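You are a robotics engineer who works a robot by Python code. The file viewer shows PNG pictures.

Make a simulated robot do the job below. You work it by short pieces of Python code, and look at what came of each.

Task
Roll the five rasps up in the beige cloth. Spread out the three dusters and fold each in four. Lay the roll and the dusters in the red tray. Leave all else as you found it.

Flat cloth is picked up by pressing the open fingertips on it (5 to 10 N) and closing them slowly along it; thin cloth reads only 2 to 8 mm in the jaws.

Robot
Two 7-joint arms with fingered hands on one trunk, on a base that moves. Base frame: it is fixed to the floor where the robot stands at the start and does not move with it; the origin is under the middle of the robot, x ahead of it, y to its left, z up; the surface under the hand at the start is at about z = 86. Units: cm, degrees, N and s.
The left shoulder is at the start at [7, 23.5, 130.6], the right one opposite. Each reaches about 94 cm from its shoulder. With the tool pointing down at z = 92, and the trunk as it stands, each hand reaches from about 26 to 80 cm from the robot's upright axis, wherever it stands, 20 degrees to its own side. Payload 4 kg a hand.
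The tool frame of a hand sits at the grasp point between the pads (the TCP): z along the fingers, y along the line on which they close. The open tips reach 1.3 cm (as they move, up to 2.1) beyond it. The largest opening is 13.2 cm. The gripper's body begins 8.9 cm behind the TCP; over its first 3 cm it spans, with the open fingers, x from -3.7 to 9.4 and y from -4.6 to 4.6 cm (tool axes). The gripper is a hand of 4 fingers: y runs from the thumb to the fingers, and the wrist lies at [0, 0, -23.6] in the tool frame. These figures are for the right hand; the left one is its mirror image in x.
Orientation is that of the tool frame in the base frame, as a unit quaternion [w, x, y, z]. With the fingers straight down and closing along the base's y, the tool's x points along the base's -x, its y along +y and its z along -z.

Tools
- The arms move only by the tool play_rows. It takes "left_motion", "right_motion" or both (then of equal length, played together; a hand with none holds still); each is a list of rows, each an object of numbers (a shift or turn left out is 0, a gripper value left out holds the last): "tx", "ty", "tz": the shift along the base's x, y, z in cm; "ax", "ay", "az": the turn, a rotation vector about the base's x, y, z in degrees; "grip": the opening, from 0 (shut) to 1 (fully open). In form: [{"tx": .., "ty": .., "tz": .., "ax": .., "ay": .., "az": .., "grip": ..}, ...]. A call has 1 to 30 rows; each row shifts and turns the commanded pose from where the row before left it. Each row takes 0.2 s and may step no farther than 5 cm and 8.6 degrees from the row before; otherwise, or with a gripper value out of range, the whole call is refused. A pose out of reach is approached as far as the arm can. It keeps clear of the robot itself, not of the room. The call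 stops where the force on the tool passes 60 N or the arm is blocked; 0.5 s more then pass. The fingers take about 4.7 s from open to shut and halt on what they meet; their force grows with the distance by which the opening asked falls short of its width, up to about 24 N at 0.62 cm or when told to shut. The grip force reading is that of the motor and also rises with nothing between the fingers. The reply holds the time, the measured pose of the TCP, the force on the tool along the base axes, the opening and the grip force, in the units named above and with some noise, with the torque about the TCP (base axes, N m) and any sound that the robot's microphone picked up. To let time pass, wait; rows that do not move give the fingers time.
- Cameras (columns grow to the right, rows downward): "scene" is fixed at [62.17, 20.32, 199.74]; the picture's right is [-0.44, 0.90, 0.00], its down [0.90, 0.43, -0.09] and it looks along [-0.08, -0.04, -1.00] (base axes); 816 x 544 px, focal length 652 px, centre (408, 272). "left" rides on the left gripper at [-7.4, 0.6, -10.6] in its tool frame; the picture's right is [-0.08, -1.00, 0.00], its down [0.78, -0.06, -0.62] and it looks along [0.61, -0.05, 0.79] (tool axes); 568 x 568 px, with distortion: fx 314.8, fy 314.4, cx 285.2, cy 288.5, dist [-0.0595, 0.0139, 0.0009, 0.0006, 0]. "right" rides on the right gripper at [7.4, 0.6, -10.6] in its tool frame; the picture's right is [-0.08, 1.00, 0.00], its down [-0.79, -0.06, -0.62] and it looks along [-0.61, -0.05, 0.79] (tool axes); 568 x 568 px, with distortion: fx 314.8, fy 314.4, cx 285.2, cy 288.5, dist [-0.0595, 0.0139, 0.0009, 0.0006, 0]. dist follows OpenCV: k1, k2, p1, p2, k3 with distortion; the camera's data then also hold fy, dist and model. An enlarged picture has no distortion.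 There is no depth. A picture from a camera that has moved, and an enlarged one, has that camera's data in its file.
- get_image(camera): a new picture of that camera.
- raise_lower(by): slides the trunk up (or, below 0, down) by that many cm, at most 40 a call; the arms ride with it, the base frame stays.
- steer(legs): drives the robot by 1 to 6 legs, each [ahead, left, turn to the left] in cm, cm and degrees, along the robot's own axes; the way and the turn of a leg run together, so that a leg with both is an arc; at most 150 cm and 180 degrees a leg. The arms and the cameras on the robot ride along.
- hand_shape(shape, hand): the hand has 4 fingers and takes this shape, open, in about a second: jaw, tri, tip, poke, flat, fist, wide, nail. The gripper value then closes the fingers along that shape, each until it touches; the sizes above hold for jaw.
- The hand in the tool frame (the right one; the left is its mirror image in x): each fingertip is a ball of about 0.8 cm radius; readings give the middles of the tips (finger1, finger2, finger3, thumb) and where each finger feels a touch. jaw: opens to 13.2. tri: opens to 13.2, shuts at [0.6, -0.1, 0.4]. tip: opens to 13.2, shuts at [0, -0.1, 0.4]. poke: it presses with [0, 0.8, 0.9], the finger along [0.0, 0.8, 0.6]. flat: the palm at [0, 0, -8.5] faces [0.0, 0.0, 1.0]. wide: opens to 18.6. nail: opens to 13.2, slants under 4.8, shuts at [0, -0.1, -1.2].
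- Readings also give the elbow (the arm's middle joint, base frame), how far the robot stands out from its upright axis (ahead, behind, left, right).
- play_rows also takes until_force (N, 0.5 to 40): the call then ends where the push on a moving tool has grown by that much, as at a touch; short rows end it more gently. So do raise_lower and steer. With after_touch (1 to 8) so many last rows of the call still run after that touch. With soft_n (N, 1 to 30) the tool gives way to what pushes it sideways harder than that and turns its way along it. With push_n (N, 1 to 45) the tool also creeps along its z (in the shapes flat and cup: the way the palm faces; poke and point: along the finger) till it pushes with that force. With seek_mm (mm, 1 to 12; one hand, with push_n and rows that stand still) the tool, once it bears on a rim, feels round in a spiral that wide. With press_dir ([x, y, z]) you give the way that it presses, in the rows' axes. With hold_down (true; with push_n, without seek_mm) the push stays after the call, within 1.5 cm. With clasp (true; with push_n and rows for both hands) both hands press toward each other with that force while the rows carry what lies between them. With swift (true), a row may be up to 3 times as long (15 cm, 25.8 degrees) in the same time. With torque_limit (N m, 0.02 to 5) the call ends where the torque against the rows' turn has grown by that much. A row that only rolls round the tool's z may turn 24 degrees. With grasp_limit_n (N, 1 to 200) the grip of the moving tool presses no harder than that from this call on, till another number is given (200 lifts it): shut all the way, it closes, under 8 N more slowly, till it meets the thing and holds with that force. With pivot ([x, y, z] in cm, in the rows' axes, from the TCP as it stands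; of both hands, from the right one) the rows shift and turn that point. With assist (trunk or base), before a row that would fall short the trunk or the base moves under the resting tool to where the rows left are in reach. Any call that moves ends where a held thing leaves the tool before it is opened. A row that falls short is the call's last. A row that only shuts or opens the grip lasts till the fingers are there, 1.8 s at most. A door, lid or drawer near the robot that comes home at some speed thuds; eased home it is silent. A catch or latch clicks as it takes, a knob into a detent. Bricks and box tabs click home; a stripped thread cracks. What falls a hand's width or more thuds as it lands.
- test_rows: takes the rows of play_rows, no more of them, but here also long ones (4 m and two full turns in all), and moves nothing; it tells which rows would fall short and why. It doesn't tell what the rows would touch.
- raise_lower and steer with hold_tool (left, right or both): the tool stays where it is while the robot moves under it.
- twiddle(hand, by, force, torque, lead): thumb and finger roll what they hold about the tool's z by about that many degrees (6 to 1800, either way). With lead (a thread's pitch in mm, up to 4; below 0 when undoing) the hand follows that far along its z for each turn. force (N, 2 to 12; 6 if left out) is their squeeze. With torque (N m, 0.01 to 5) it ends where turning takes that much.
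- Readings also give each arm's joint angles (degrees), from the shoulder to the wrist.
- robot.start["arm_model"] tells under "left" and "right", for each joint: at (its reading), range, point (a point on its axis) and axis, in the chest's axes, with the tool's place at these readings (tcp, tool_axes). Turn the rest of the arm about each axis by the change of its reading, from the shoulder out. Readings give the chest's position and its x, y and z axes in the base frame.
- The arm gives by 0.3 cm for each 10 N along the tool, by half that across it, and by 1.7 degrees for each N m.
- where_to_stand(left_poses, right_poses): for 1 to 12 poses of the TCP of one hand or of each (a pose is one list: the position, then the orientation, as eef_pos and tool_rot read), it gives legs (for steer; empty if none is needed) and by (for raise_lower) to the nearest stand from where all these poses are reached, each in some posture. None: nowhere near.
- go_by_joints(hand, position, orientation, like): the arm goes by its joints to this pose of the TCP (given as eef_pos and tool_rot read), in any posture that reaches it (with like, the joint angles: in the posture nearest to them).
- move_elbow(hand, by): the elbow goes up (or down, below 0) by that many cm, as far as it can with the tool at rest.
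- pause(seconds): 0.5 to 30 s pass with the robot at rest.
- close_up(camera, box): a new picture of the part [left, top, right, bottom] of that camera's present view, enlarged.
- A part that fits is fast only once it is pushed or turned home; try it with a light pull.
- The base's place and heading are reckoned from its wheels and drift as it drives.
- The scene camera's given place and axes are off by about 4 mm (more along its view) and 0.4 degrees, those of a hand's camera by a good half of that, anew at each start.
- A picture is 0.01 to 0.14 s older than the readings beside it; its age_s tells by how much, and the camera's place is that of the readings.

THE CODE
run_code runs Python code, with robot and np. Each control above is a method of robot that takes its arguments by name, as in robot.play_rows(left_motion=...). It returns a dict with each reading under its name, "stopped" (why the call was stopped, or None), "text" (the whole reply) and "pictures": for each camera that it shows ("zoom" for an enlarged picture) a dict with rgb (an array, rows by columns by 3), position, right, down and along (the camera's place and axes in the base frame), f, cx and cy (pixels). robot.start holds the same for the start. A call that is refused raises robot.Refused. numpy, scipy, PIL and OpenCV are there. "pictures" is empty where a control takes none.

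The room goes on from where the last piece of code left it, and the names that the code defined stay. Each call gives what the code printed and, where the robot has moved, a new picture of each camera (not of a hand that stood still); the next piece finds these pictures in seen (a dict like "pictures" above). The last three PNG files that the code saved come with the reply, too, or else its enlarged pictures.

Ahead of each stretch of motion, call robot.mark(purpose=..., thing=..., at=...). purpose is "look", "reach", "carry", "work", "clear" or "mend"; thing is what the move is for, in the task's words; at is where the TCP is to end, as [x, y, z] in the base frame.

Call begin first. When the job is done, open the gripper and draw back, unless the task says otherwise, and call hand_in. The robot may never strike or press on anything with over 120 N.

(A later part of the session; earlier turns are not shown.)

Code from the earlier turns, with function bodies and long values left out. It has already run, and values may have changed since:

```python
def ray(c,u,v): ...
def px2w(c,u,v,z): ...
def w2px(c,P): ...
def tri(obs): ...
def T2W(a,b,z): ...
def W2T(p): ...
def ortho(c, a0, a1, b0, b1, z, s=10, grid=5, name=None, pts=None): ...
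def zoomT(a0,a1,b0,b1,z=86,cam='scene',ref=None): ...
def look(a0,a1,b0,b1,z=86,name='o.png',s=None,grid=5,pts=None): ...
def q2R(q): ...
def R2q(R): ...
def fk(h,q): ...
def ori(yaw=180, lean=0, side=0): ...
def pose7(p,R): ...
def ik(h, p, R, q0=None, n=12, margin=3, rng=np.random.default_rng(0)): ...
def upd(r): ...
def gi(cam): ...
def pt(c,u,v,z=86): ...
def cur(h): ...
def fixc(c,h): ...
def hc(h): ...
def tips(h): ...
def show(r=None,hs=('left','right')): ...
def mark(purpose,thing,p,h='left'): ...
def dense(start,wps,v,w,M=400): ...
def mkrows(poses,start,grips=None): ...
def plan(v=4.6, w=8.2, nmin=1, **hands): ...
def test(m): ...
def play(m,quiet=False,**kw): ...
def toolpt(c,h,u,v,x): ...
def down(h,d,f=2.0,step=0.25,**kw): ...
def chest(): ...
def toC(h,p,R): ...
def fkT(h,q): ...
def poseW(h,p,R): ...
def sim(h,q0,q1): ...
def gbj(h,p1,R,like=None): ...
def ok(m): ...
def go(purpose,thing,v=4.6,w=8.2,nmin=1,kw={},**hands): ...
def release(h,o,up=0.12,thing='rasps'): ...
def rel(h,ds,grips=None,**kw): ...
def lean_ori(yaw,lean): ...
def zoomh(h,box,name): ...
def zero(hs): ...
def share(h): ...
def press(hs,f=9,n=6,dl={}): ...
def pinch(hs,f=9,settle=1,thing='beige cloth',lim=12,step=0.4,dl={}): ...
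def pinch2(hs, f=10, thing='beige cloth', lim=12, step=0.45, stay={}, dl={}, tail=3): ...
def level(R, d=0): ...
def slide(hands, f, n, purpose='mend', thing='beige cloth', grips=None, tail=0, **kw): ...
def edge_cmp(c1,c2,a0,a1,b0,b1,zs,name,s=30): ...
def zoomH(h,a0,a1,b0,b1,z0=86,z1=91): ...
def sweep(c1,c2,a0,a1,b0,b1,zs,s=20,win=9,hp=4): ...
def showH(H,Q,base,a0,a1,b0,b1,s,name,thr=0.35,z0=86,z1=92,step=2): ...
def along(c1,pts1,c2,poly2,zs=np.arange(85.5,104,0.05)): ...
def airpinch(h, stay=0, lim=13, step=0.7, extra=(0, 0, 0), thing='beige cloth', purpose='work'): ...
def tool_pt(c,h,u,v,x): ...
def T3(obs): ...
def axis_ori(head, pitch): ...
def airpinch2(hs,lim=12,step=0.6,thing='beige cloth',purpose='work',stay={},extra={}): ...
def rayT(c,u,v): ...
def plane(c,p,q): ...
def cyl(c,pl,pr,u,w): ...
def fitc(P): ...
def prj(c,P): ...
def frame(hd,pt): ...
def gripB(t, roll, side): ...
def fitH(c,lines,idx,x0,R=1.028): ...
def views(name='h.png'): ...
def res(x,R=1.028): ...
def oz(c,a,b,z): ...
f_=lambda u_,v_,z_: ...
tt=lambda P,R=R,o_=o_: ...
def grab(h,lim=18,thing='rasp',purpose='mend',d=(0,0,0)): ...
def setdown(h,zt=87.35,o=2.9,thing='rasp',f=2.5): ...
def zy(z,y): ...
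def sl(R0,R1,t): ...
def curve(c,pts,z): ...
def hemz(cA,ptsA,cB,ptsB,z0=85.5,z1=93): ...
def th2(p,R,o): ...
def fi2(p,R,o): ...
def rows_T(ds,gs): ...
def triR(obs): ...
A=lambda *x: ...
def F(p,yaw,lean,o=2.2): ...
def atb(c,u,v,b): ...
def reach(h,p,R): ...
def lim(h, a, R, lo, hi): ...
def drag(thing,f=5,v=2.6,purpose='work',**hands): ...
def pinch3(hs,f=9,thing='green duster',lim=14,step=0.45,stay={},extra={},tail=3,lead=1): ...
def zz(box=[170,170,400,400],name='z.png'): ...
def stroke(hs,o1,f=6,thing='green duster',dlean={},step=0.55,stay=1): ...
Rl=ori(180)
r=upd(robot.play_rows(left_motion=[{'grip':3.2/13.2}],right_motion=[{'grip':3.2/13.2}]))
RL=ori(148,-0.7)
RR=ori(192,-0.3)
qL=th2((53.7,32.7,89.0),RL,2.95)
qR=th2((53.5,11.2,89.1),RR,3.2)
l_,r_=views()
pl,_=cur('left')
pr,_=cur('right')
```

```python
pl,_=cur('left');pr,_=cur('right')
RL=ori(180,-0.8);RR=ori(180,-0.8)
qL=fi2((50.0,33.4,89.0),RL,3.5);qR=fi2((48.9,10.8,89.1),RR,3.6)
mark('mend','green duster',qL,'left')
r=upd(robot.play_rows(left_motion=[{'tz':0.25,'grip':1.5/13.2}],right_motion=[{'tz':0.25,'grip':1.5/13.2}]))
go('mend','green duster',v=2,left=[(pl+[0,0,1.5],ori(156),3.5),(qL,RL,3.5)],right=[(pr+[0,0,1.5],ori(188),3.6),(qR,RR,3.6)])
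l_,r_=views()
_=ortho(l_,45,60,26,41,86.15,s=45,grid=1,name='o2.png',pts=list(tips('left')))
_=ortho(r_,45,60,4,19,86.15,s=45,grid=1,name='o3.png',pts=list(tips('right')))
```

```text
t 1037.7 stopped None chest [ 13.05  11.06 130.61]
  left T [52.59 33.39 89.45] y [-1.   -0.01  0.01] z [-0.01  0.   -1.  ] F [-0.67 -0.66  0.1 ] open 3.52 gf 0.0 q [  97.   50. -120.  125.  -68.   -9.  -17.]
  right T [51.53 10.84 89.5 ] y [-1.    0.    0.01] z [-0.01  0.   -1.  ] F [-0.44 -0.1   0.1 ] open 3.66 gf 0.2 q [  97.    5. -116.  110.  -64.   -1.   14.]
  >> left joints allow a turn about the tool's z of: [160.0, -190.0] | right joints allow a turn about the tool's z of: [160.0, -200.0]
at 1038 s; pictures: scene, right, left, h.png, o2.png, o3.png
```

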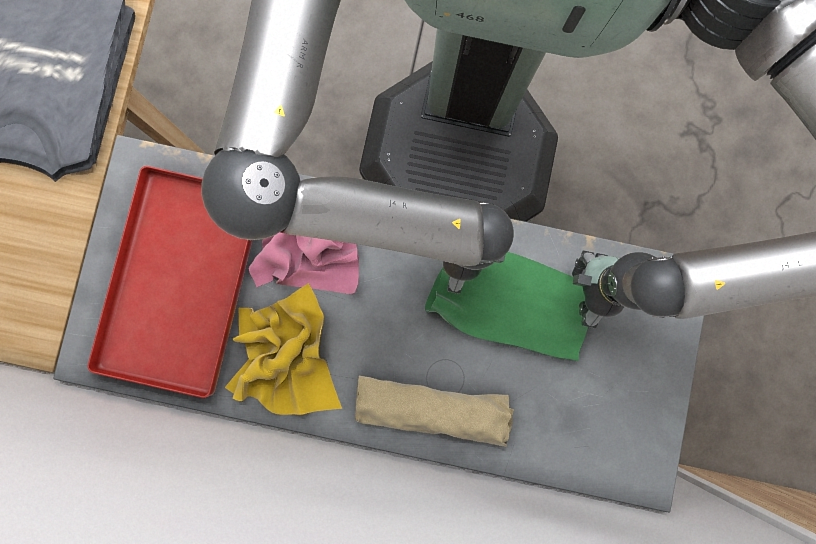

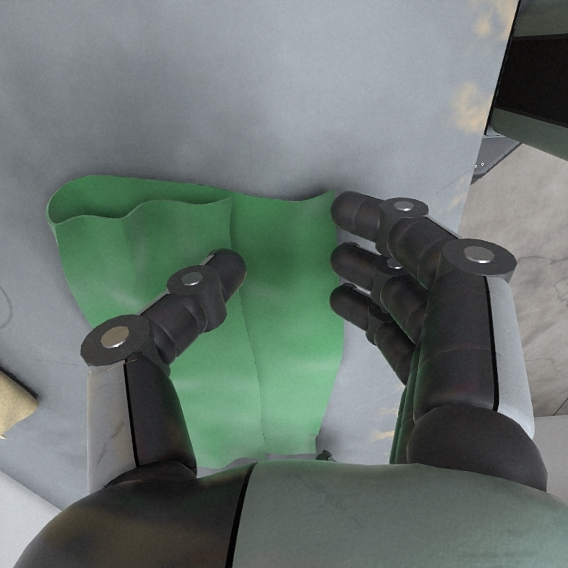

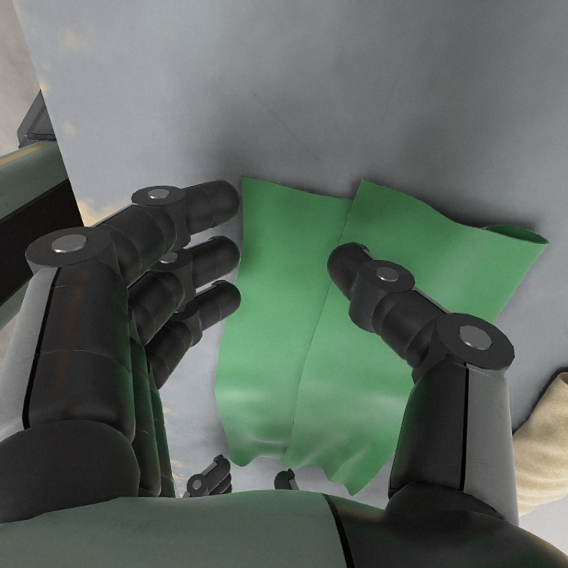

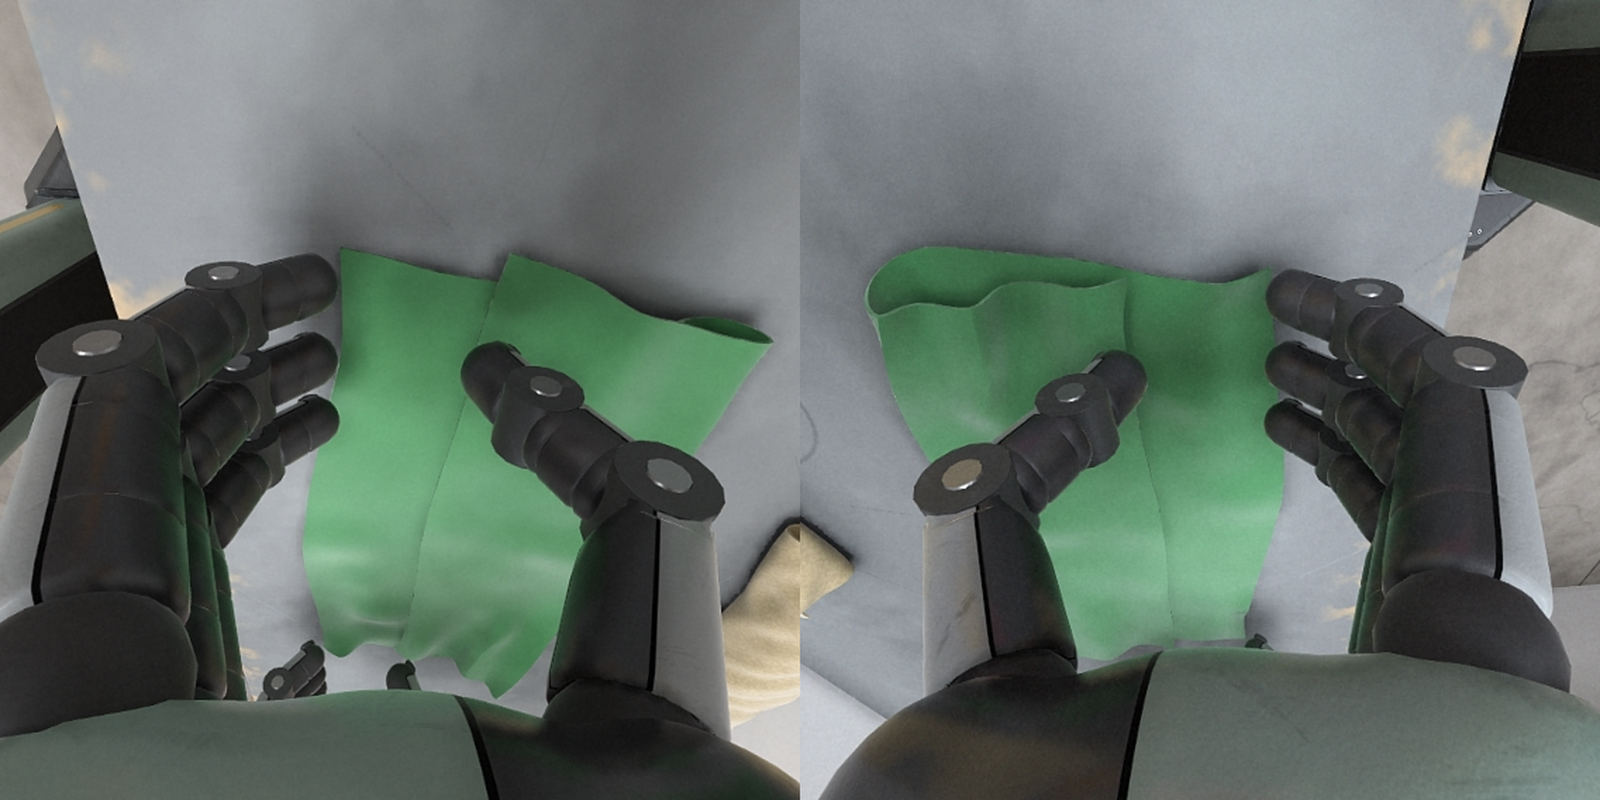

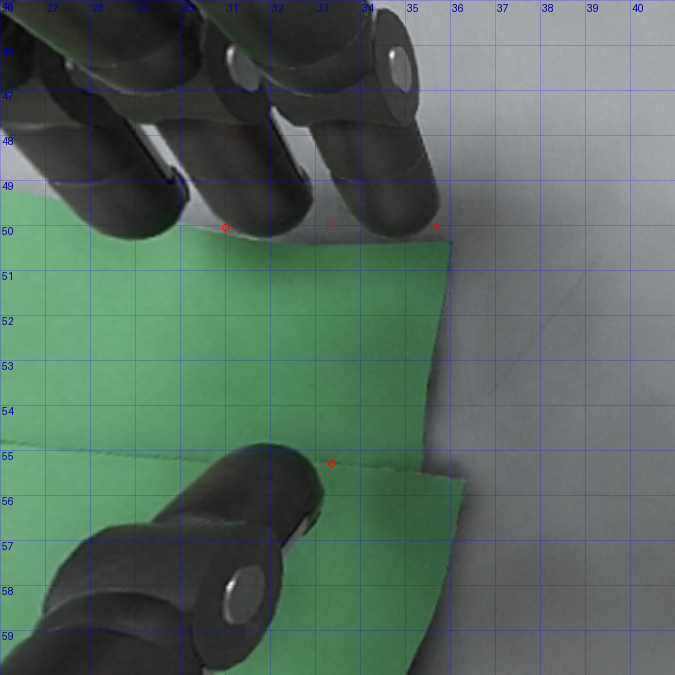

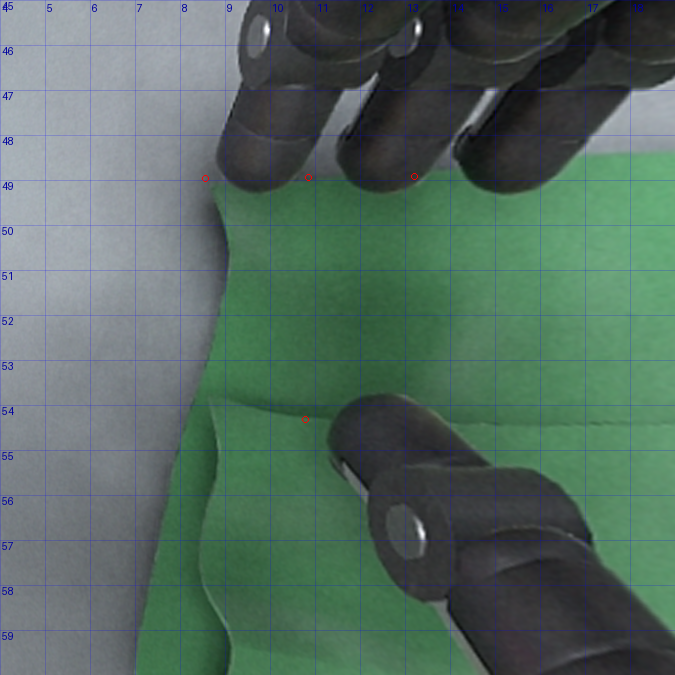

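```python
pl,_=cur('left');pr,_=cur('right')
go('mend','green duster',v=2,left=[(A(pl[0]+0.8,pl[1]-0.2,87.7),ori(180,-0.8),3.2)],right=[(A(pr[0]+0.5,pr[1]+0.3,87.85),ori(180,-0.8),3.6)],nmin=3)
zero(['left','right']);mark('mend','green duster',cur('right')[0],'right')
press(['left','right'],f=9,n=5)
lz,rz=zz(name='z0.png')
```

```text
t 1038.7 stopped None chest [ 13.05  11.06 130.65]
  left T [53.35 33.25 87.67] y [-1.    0.    0.02] z [-0.02  0.   -1.  ] F [ 0.17  0.27 -0.1 ] open 3.2 gf 0.0 q [  96.   48. -121.  122.  -65.  -10.  -20.]
  right T [52.01 11.06 87.88] y [-1.   -0.01  0.02] z [-0.02 -0.   -1.  ] F [-0.99 -0.69  1.3 ] open 3.66 gf 0.1 q [  96.    4. -117.  107.  -63.   -1.   11.]
  >> left joints allow a turn about the tool's z of: [150.0, -190.0] | right joints allow a turn about the tool's z of: [160.0, -200.0]
left thumb share,F,x (1.16, 8.7, 0.1) z 87.41 tips z [0.49 0.53 0.49 0.35] [0.01, -0.25, 0.01] None
right thumb share,F,x (0.98, 7.4, 1.9) z 87.53 tips z [0.49 0.49 0.54 0.28] [0.06, -0.36, 0.0] None
at 1040 s; pictures: scene, right, left, z0.png
```

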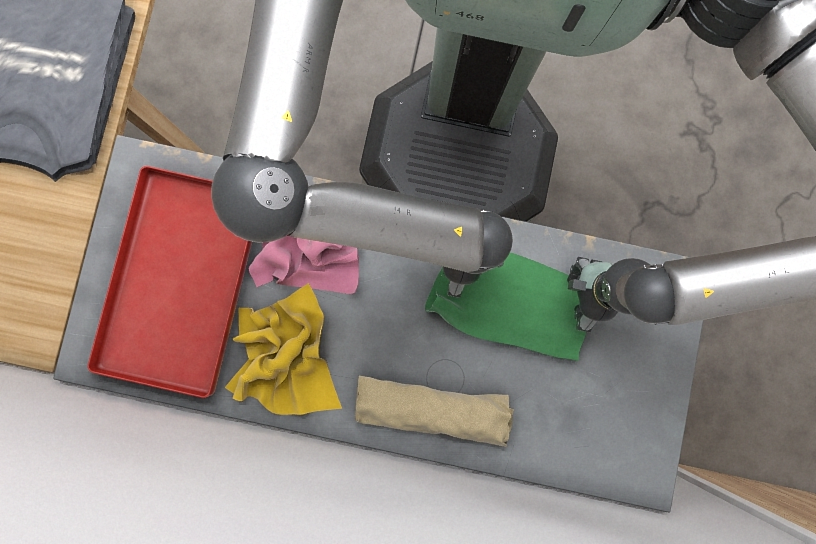

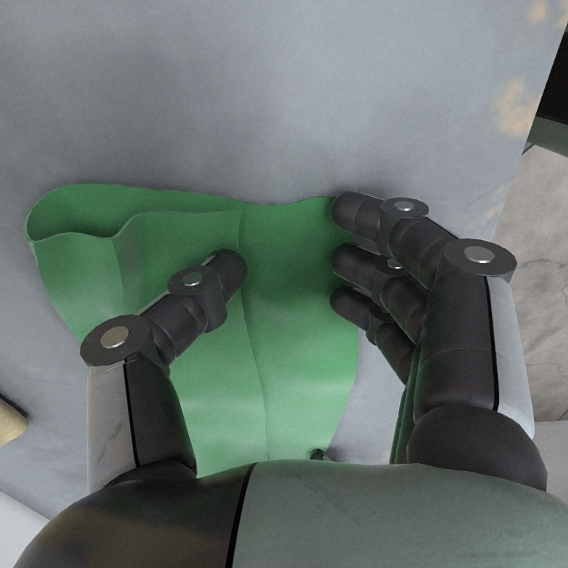

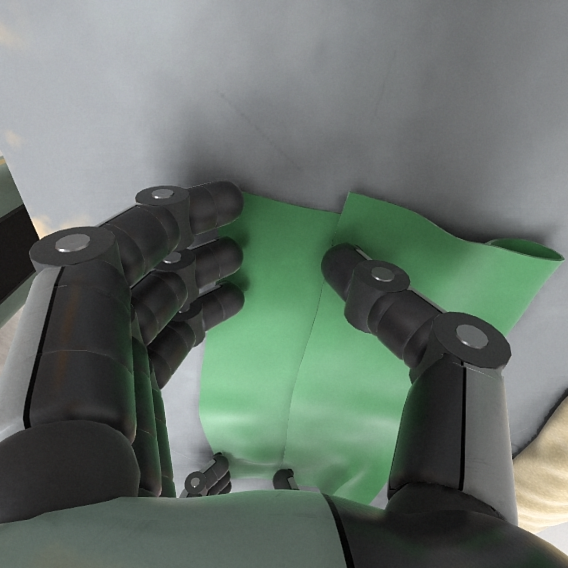

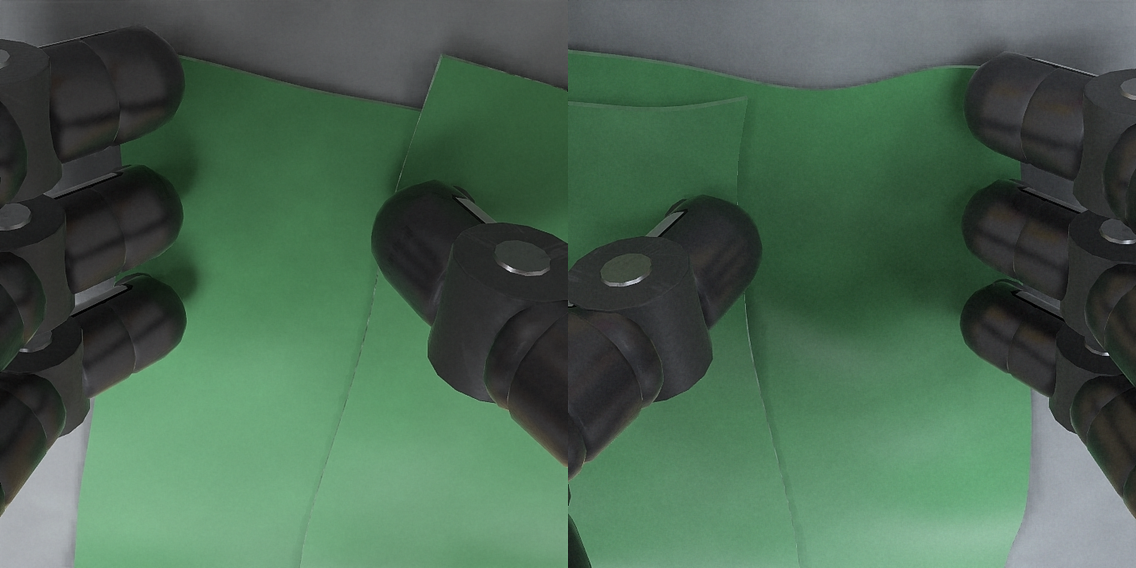

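```python
press(['left','right'],f=10,n=4,dl={'left':-1.5,'right':-1.3})
```

```text
left thumb share,F,x (0.66, 10.2, -0.4) z 87.46 tips z [0.49 0.53 0.49 0.39] [0.02, -0.04, 0.0] None
right thumb share,F,x (0.44, 9.4, 0.7) z 87.54 tips z [0.49 0.49 0.54 0.37] [0.07, -0.13, 0.01] None
at 1041 s; pictures: scene
```

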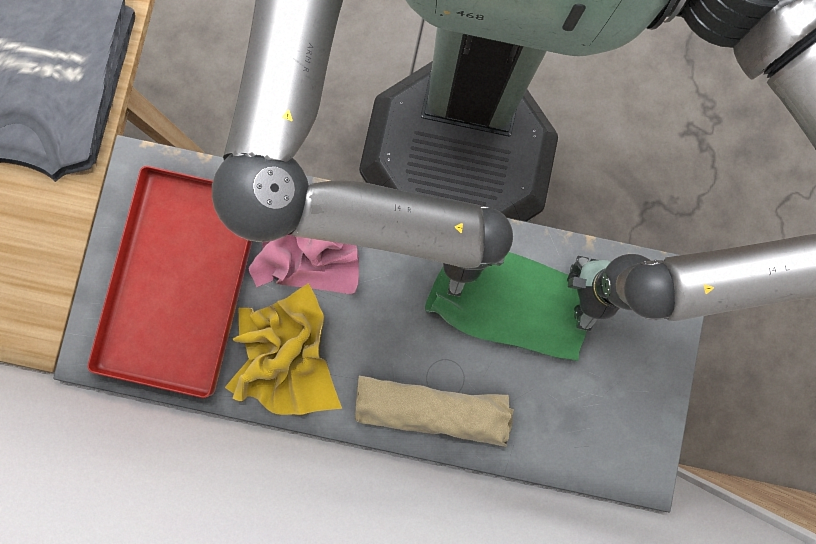

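```python
pinch3(['left','right'],f=10,lim=14,stay={'left':-1,'right':-1},step=0.4)
lz,rz=zz()
```

```text
t 1044.0 stopped None chest [ 12.98  11.02 130.65]
  left T [52.16 33.17 87.2 ] y [-1.    0.   -0.02] z [ 0.02  0.   -1.  ] F [ 2.42  0.65 12.2 ] open 0.99 gf 14.1 q [  94.   49. -122.  125.  -65.  -14.  -18.]
  right T [50.55 11.09 87.29] y [-1.   -0.   -0.01] z [ 0.01  0.   -1.  ] F [ 1.82 -0.13 11.3 ] open 1.0 gf 14.3 q [  95.    4. -117.  110.  -63.   -5.   14.]
  >> left_mean force: [2.18, 1.26, 11.78] | right_mean force: [2.06, 0.32, 11.48] | left joints allow a turn about the tool's z of: [150.0, -190.0] | right joints allow a turn about the tool's z of: [160.0, -200.0]
left [[-2.21, 0.6, 0.32], [0.0, 1.06, 0.26], [2.33, 0.59, 0.35], [-0.01, -0.66, 0.0]]
right [[2.33, 0.73, 0.28], [0.03, 1.0, 0.31], [-2.32, 0.67, 0.14], [0.09, -0.67, 0.03]]
at 1044 s; pictures: scene, right, left, z.png
```

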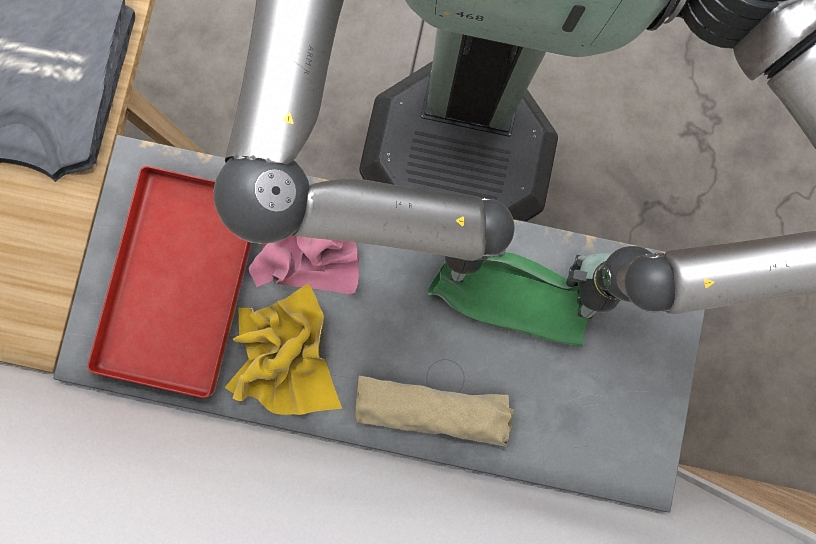

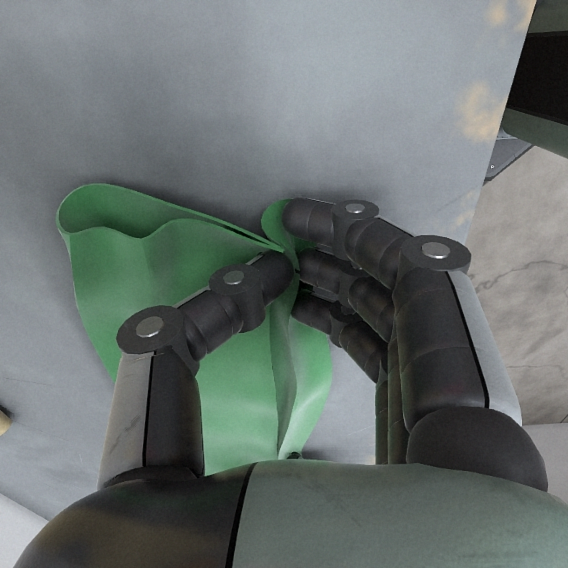

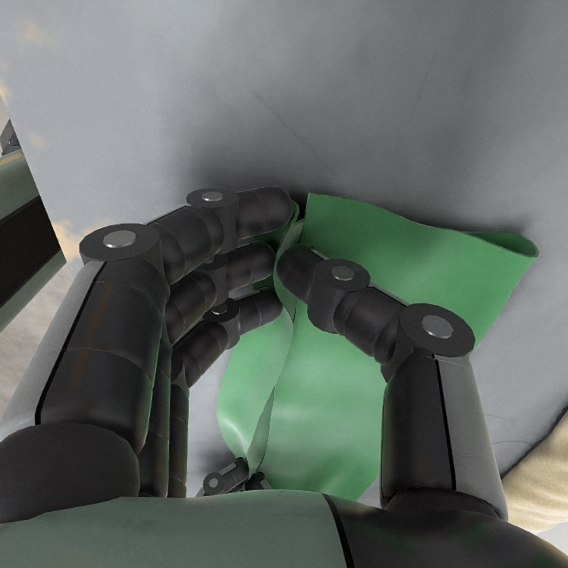

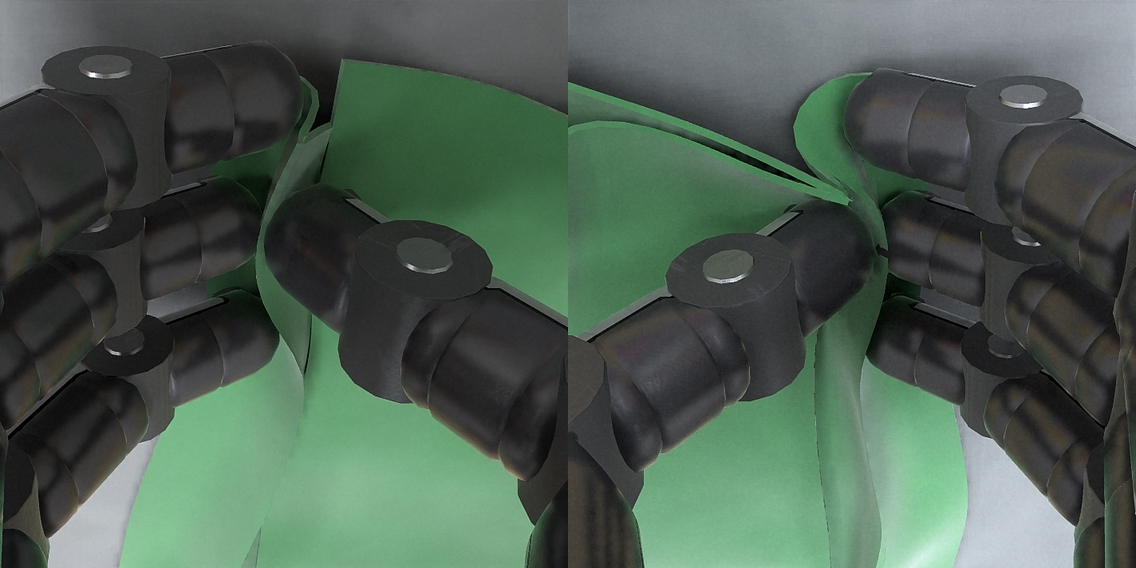

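```python
R6=ori(180,-6)
go('mend','green duster',v=3.0,left=[(A(52.3,33.15,91),ori(180,0),None),(A(52.5,33.1,100),ori(180,-3),None),(A(49.5,33.1,110.5),R6,None)],
   right=[(A(51,11.1,91.1),ori(180),None),(A(52,11.1,100.1),ori(180,-3),None),(A(49.5,11.1,110.6),R6,None)])
l_,r_=views()
lz,rz=zz([200,60,400,260],'z.png')
```

```text
t 1047.0 stopped None chest [ 12.99  11.04 130.67]
  left T [ 49.22  33.18 110.12] y [-0.99 -0.    0.11] z [-0.11 -0.   -0.99] F [-0.17 -0.27 -0.3 ] open 0.1 gf 14.5 q [ 136.   50. -122.  136.  -74.   29.   -9.]
  right T [ 49.3   11.09 110.29] y [-0.99  0.    0.11] z [-0.11  0.   -0.99] F [-0.71  0.48  0.7 ] open 0.29 gf 13.5 q [ 122.   10. -102.  117.  -68.   31.   19.]
  >> left joints allow a turn about the tool's z of: [160.0, -180.0] | right joints allow a turn about the tool's z of: [150.0, -200.0]
at 1048 s; pictures: scene, right, left, h.png, z.png
```

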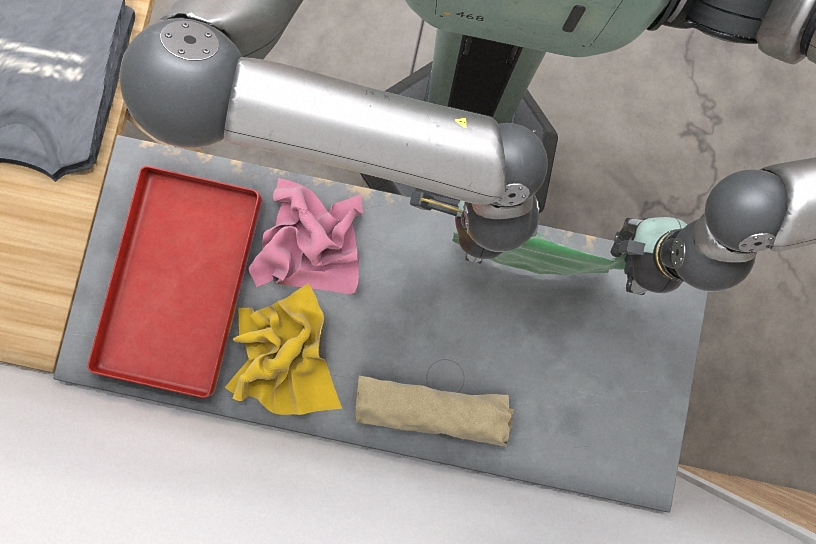

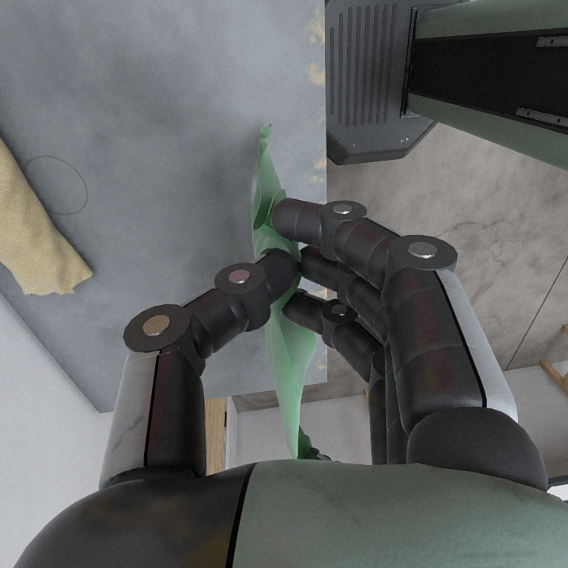

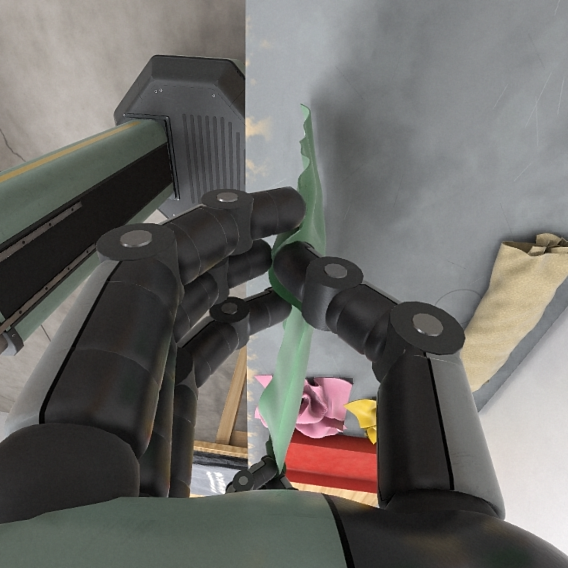

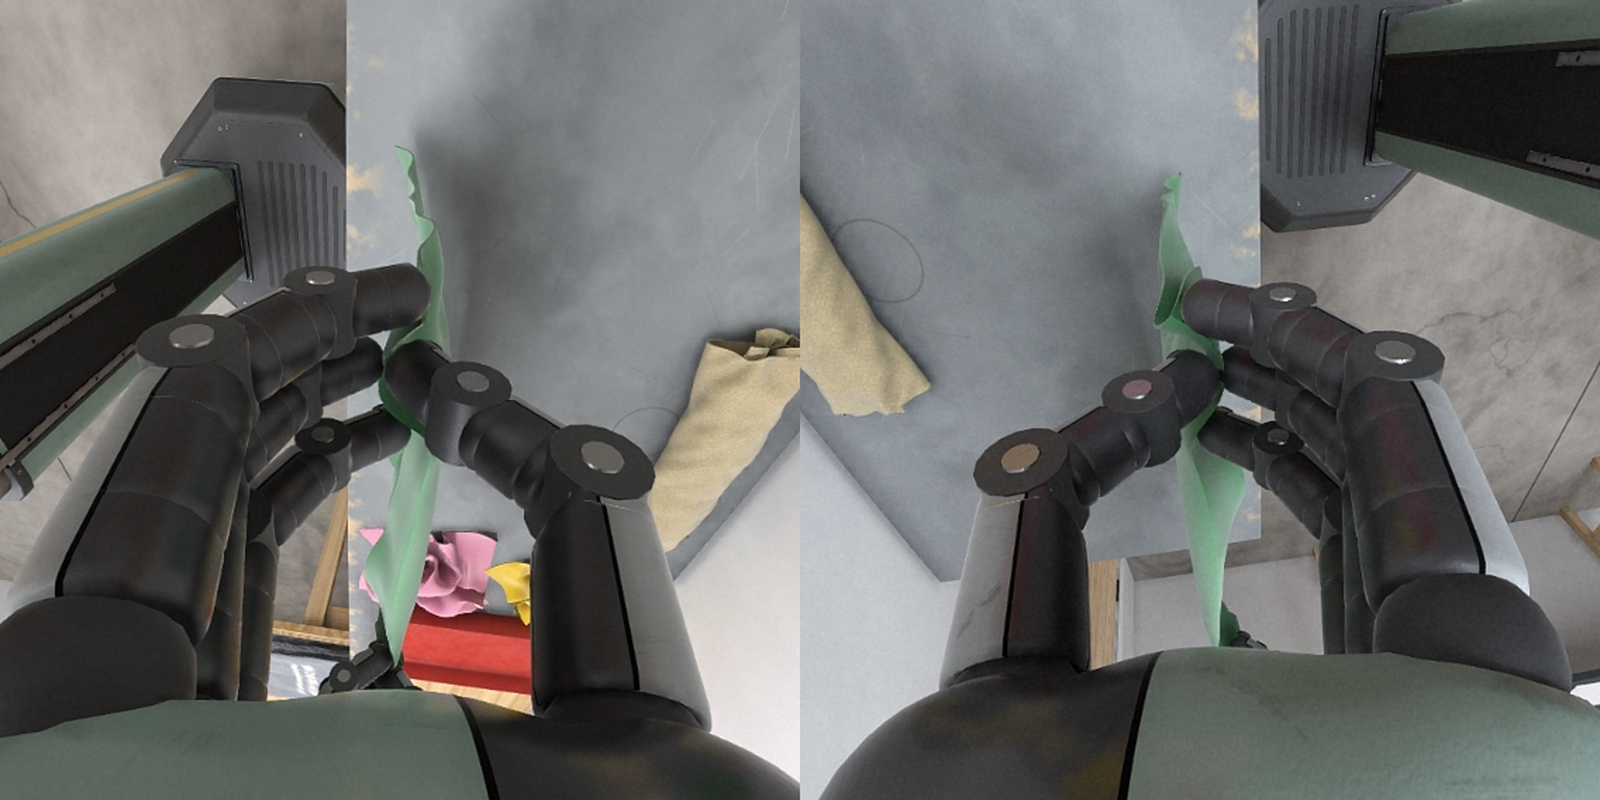

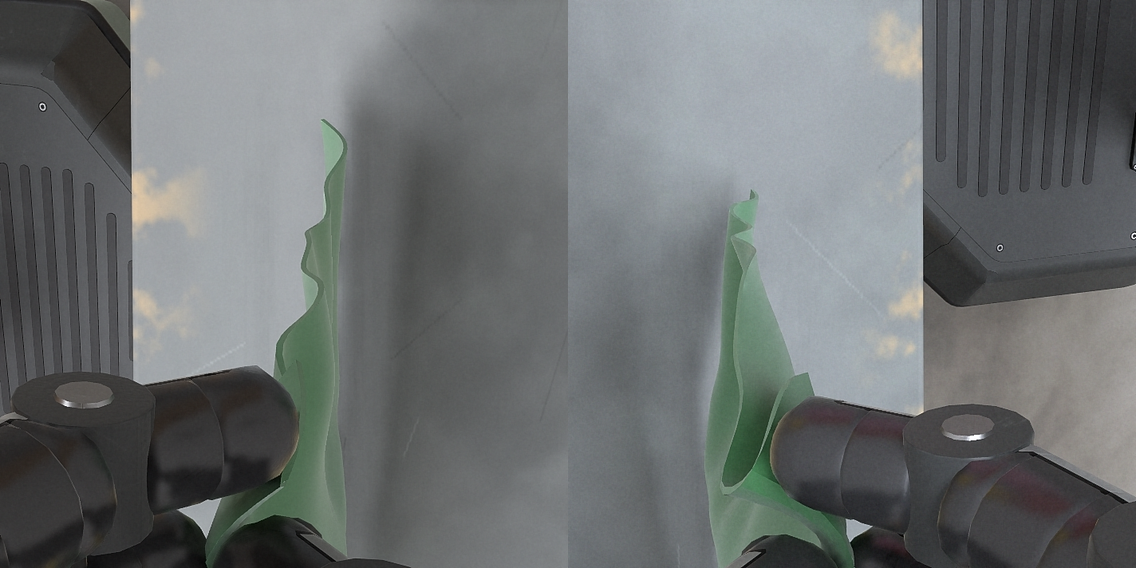

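```python
go('work','green duster',v=2.4,left=[(A(48.0,33.1,108.0),R6,None),(A(49.3,33.1,106.3),R6,None),(A(55.3,33.1,100.4),ori(180,-3),None),(A(61.3,33.1,94.4),ori(180),None)],
   right=[(A(48.0,11.1,108.2),R6,None),(A(49.3,11.1,106.5),R6,None),(A(55.3,11.1,100.6),ori(180,-3),None),(A(61.3,11.1,94.6),ori(180),None)])
l_,r_=views()
c1,o=look(41,66,4,42,z=86.15,name='o1.png',grid=1)
```

```text
t 1053.9 stopped None chest [ 13.13  11.05 130.6 ]
  left T [61.33 33.09 94.39] y [-1.  0.  0.] z [-0.  0. -1.] F [-0.48 -1.12  0.2 ] open 0.09 gf 14.1 q [ 110.   41. -127.  113.  -63.    5.  -22.]
  right T [61.25 11.03 94.56] y [-1. -0.  0.] z [-0.   -0.01 -1.  ] F [-0.25  0.68  0.9 ] open 0.29 gf 13.6 q [ 107.    3. -120.   96.  -60.   14.    3.]
  >> left joints allow a turn about the tool's z of: [150.0, -200.0] | right joints allow a turn about the tool's z of: [180.0, -190.0]
at 1054 s; pictures: scene, right, left, h.png, o1.png
```

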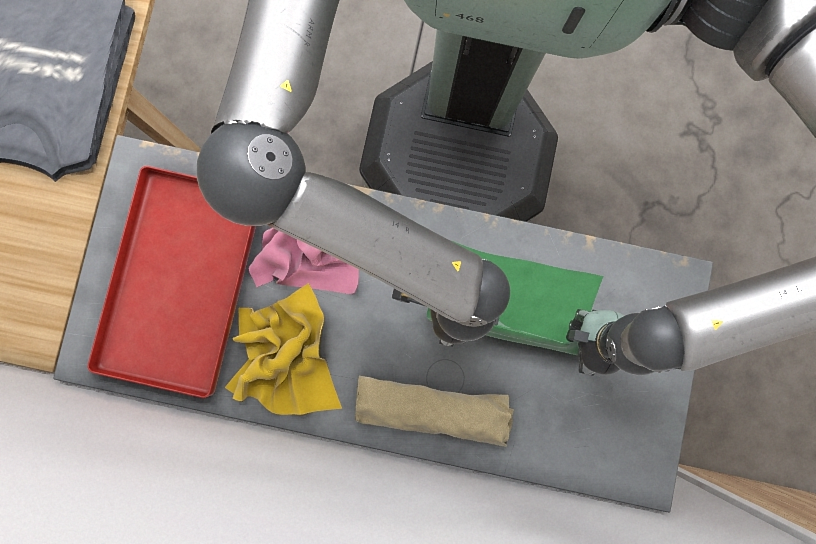

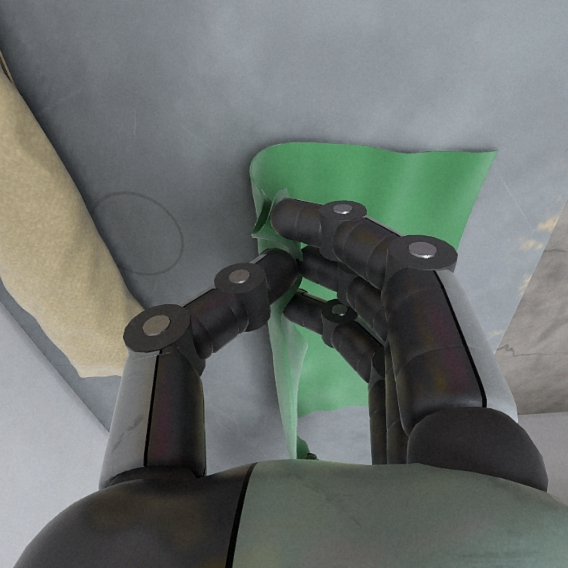

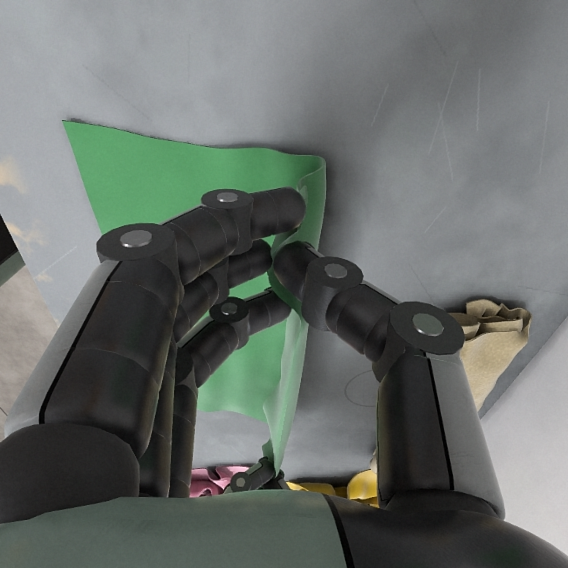

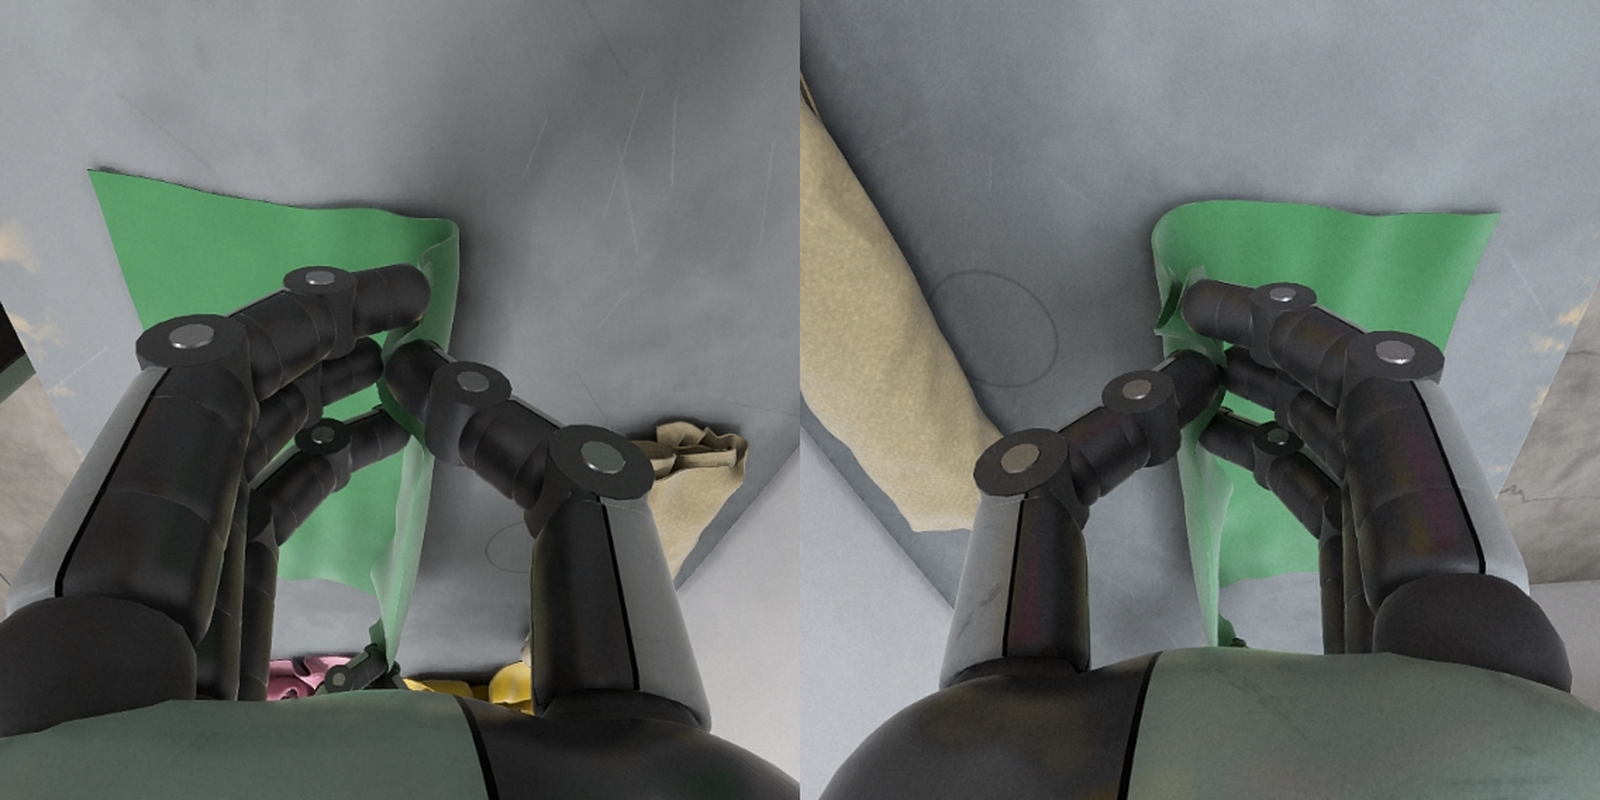

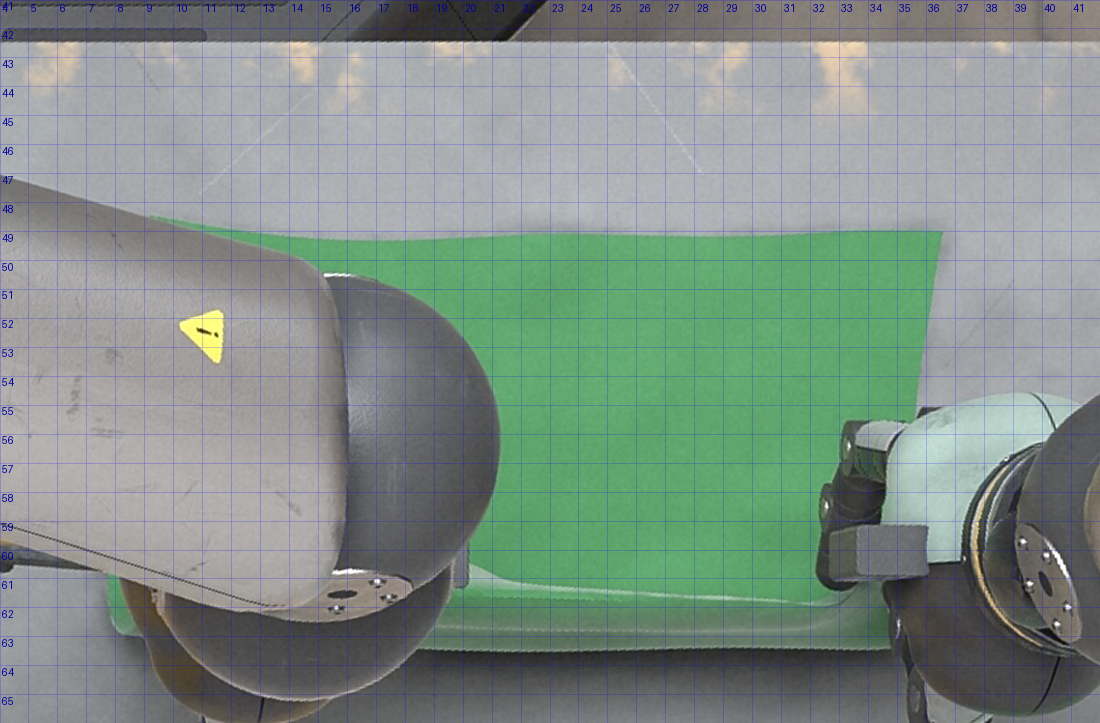

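```python
Rl=ori(180)
go('work','green duster',v=2.0,left=[(A(59,33.2,93.9),Rl,None),(A(55.6,33.4,91.9),Rl,None),(A(53.6,33.5,89.6),Rl,None),(A(52.7,33.5,88.2),Rl,None)],
   right=[(A(58.9,11.2,94.0),Rl,None),(A(55.4,11.4,92.0),Rl,None),(A(53.3,11.5,89.7),Rl,None),(A(52.4,11.5,88.3),Rl,None)])
l_,r_=views()
c1,o=look(41,66,4,42,z=86.3,name='o1.png',grid=1)
```

```text
t 1056.7 stopped None chest [ 13.05  11.08 130.64]
  left T [52.73 33.52 88.22] y [-1. -0. -0.] z [ 0. -0. -1.] F [-0.31 -0.85  0.6 ] open 0.09 gf 14.1 q [  98.   48. -124.  125.  -64.  -11.  -18.]
  right T [52.52 11.49 88.38] y [-1. -0.  0.] z [-0. -0. -1.] F [-0.9   0.53  1.3 ] open 0.17 gf 13.9 q [ 100.    1. -121.  108.  -58.    1.   14.]
  >> left joints allow a turn about the tool's z of: [150.0, -190.0] | right joints allow a turn about the tool's z of: [160.0, -200.0]
at 1057 s; pictures: scene, right, left, h.png, o1.png
```

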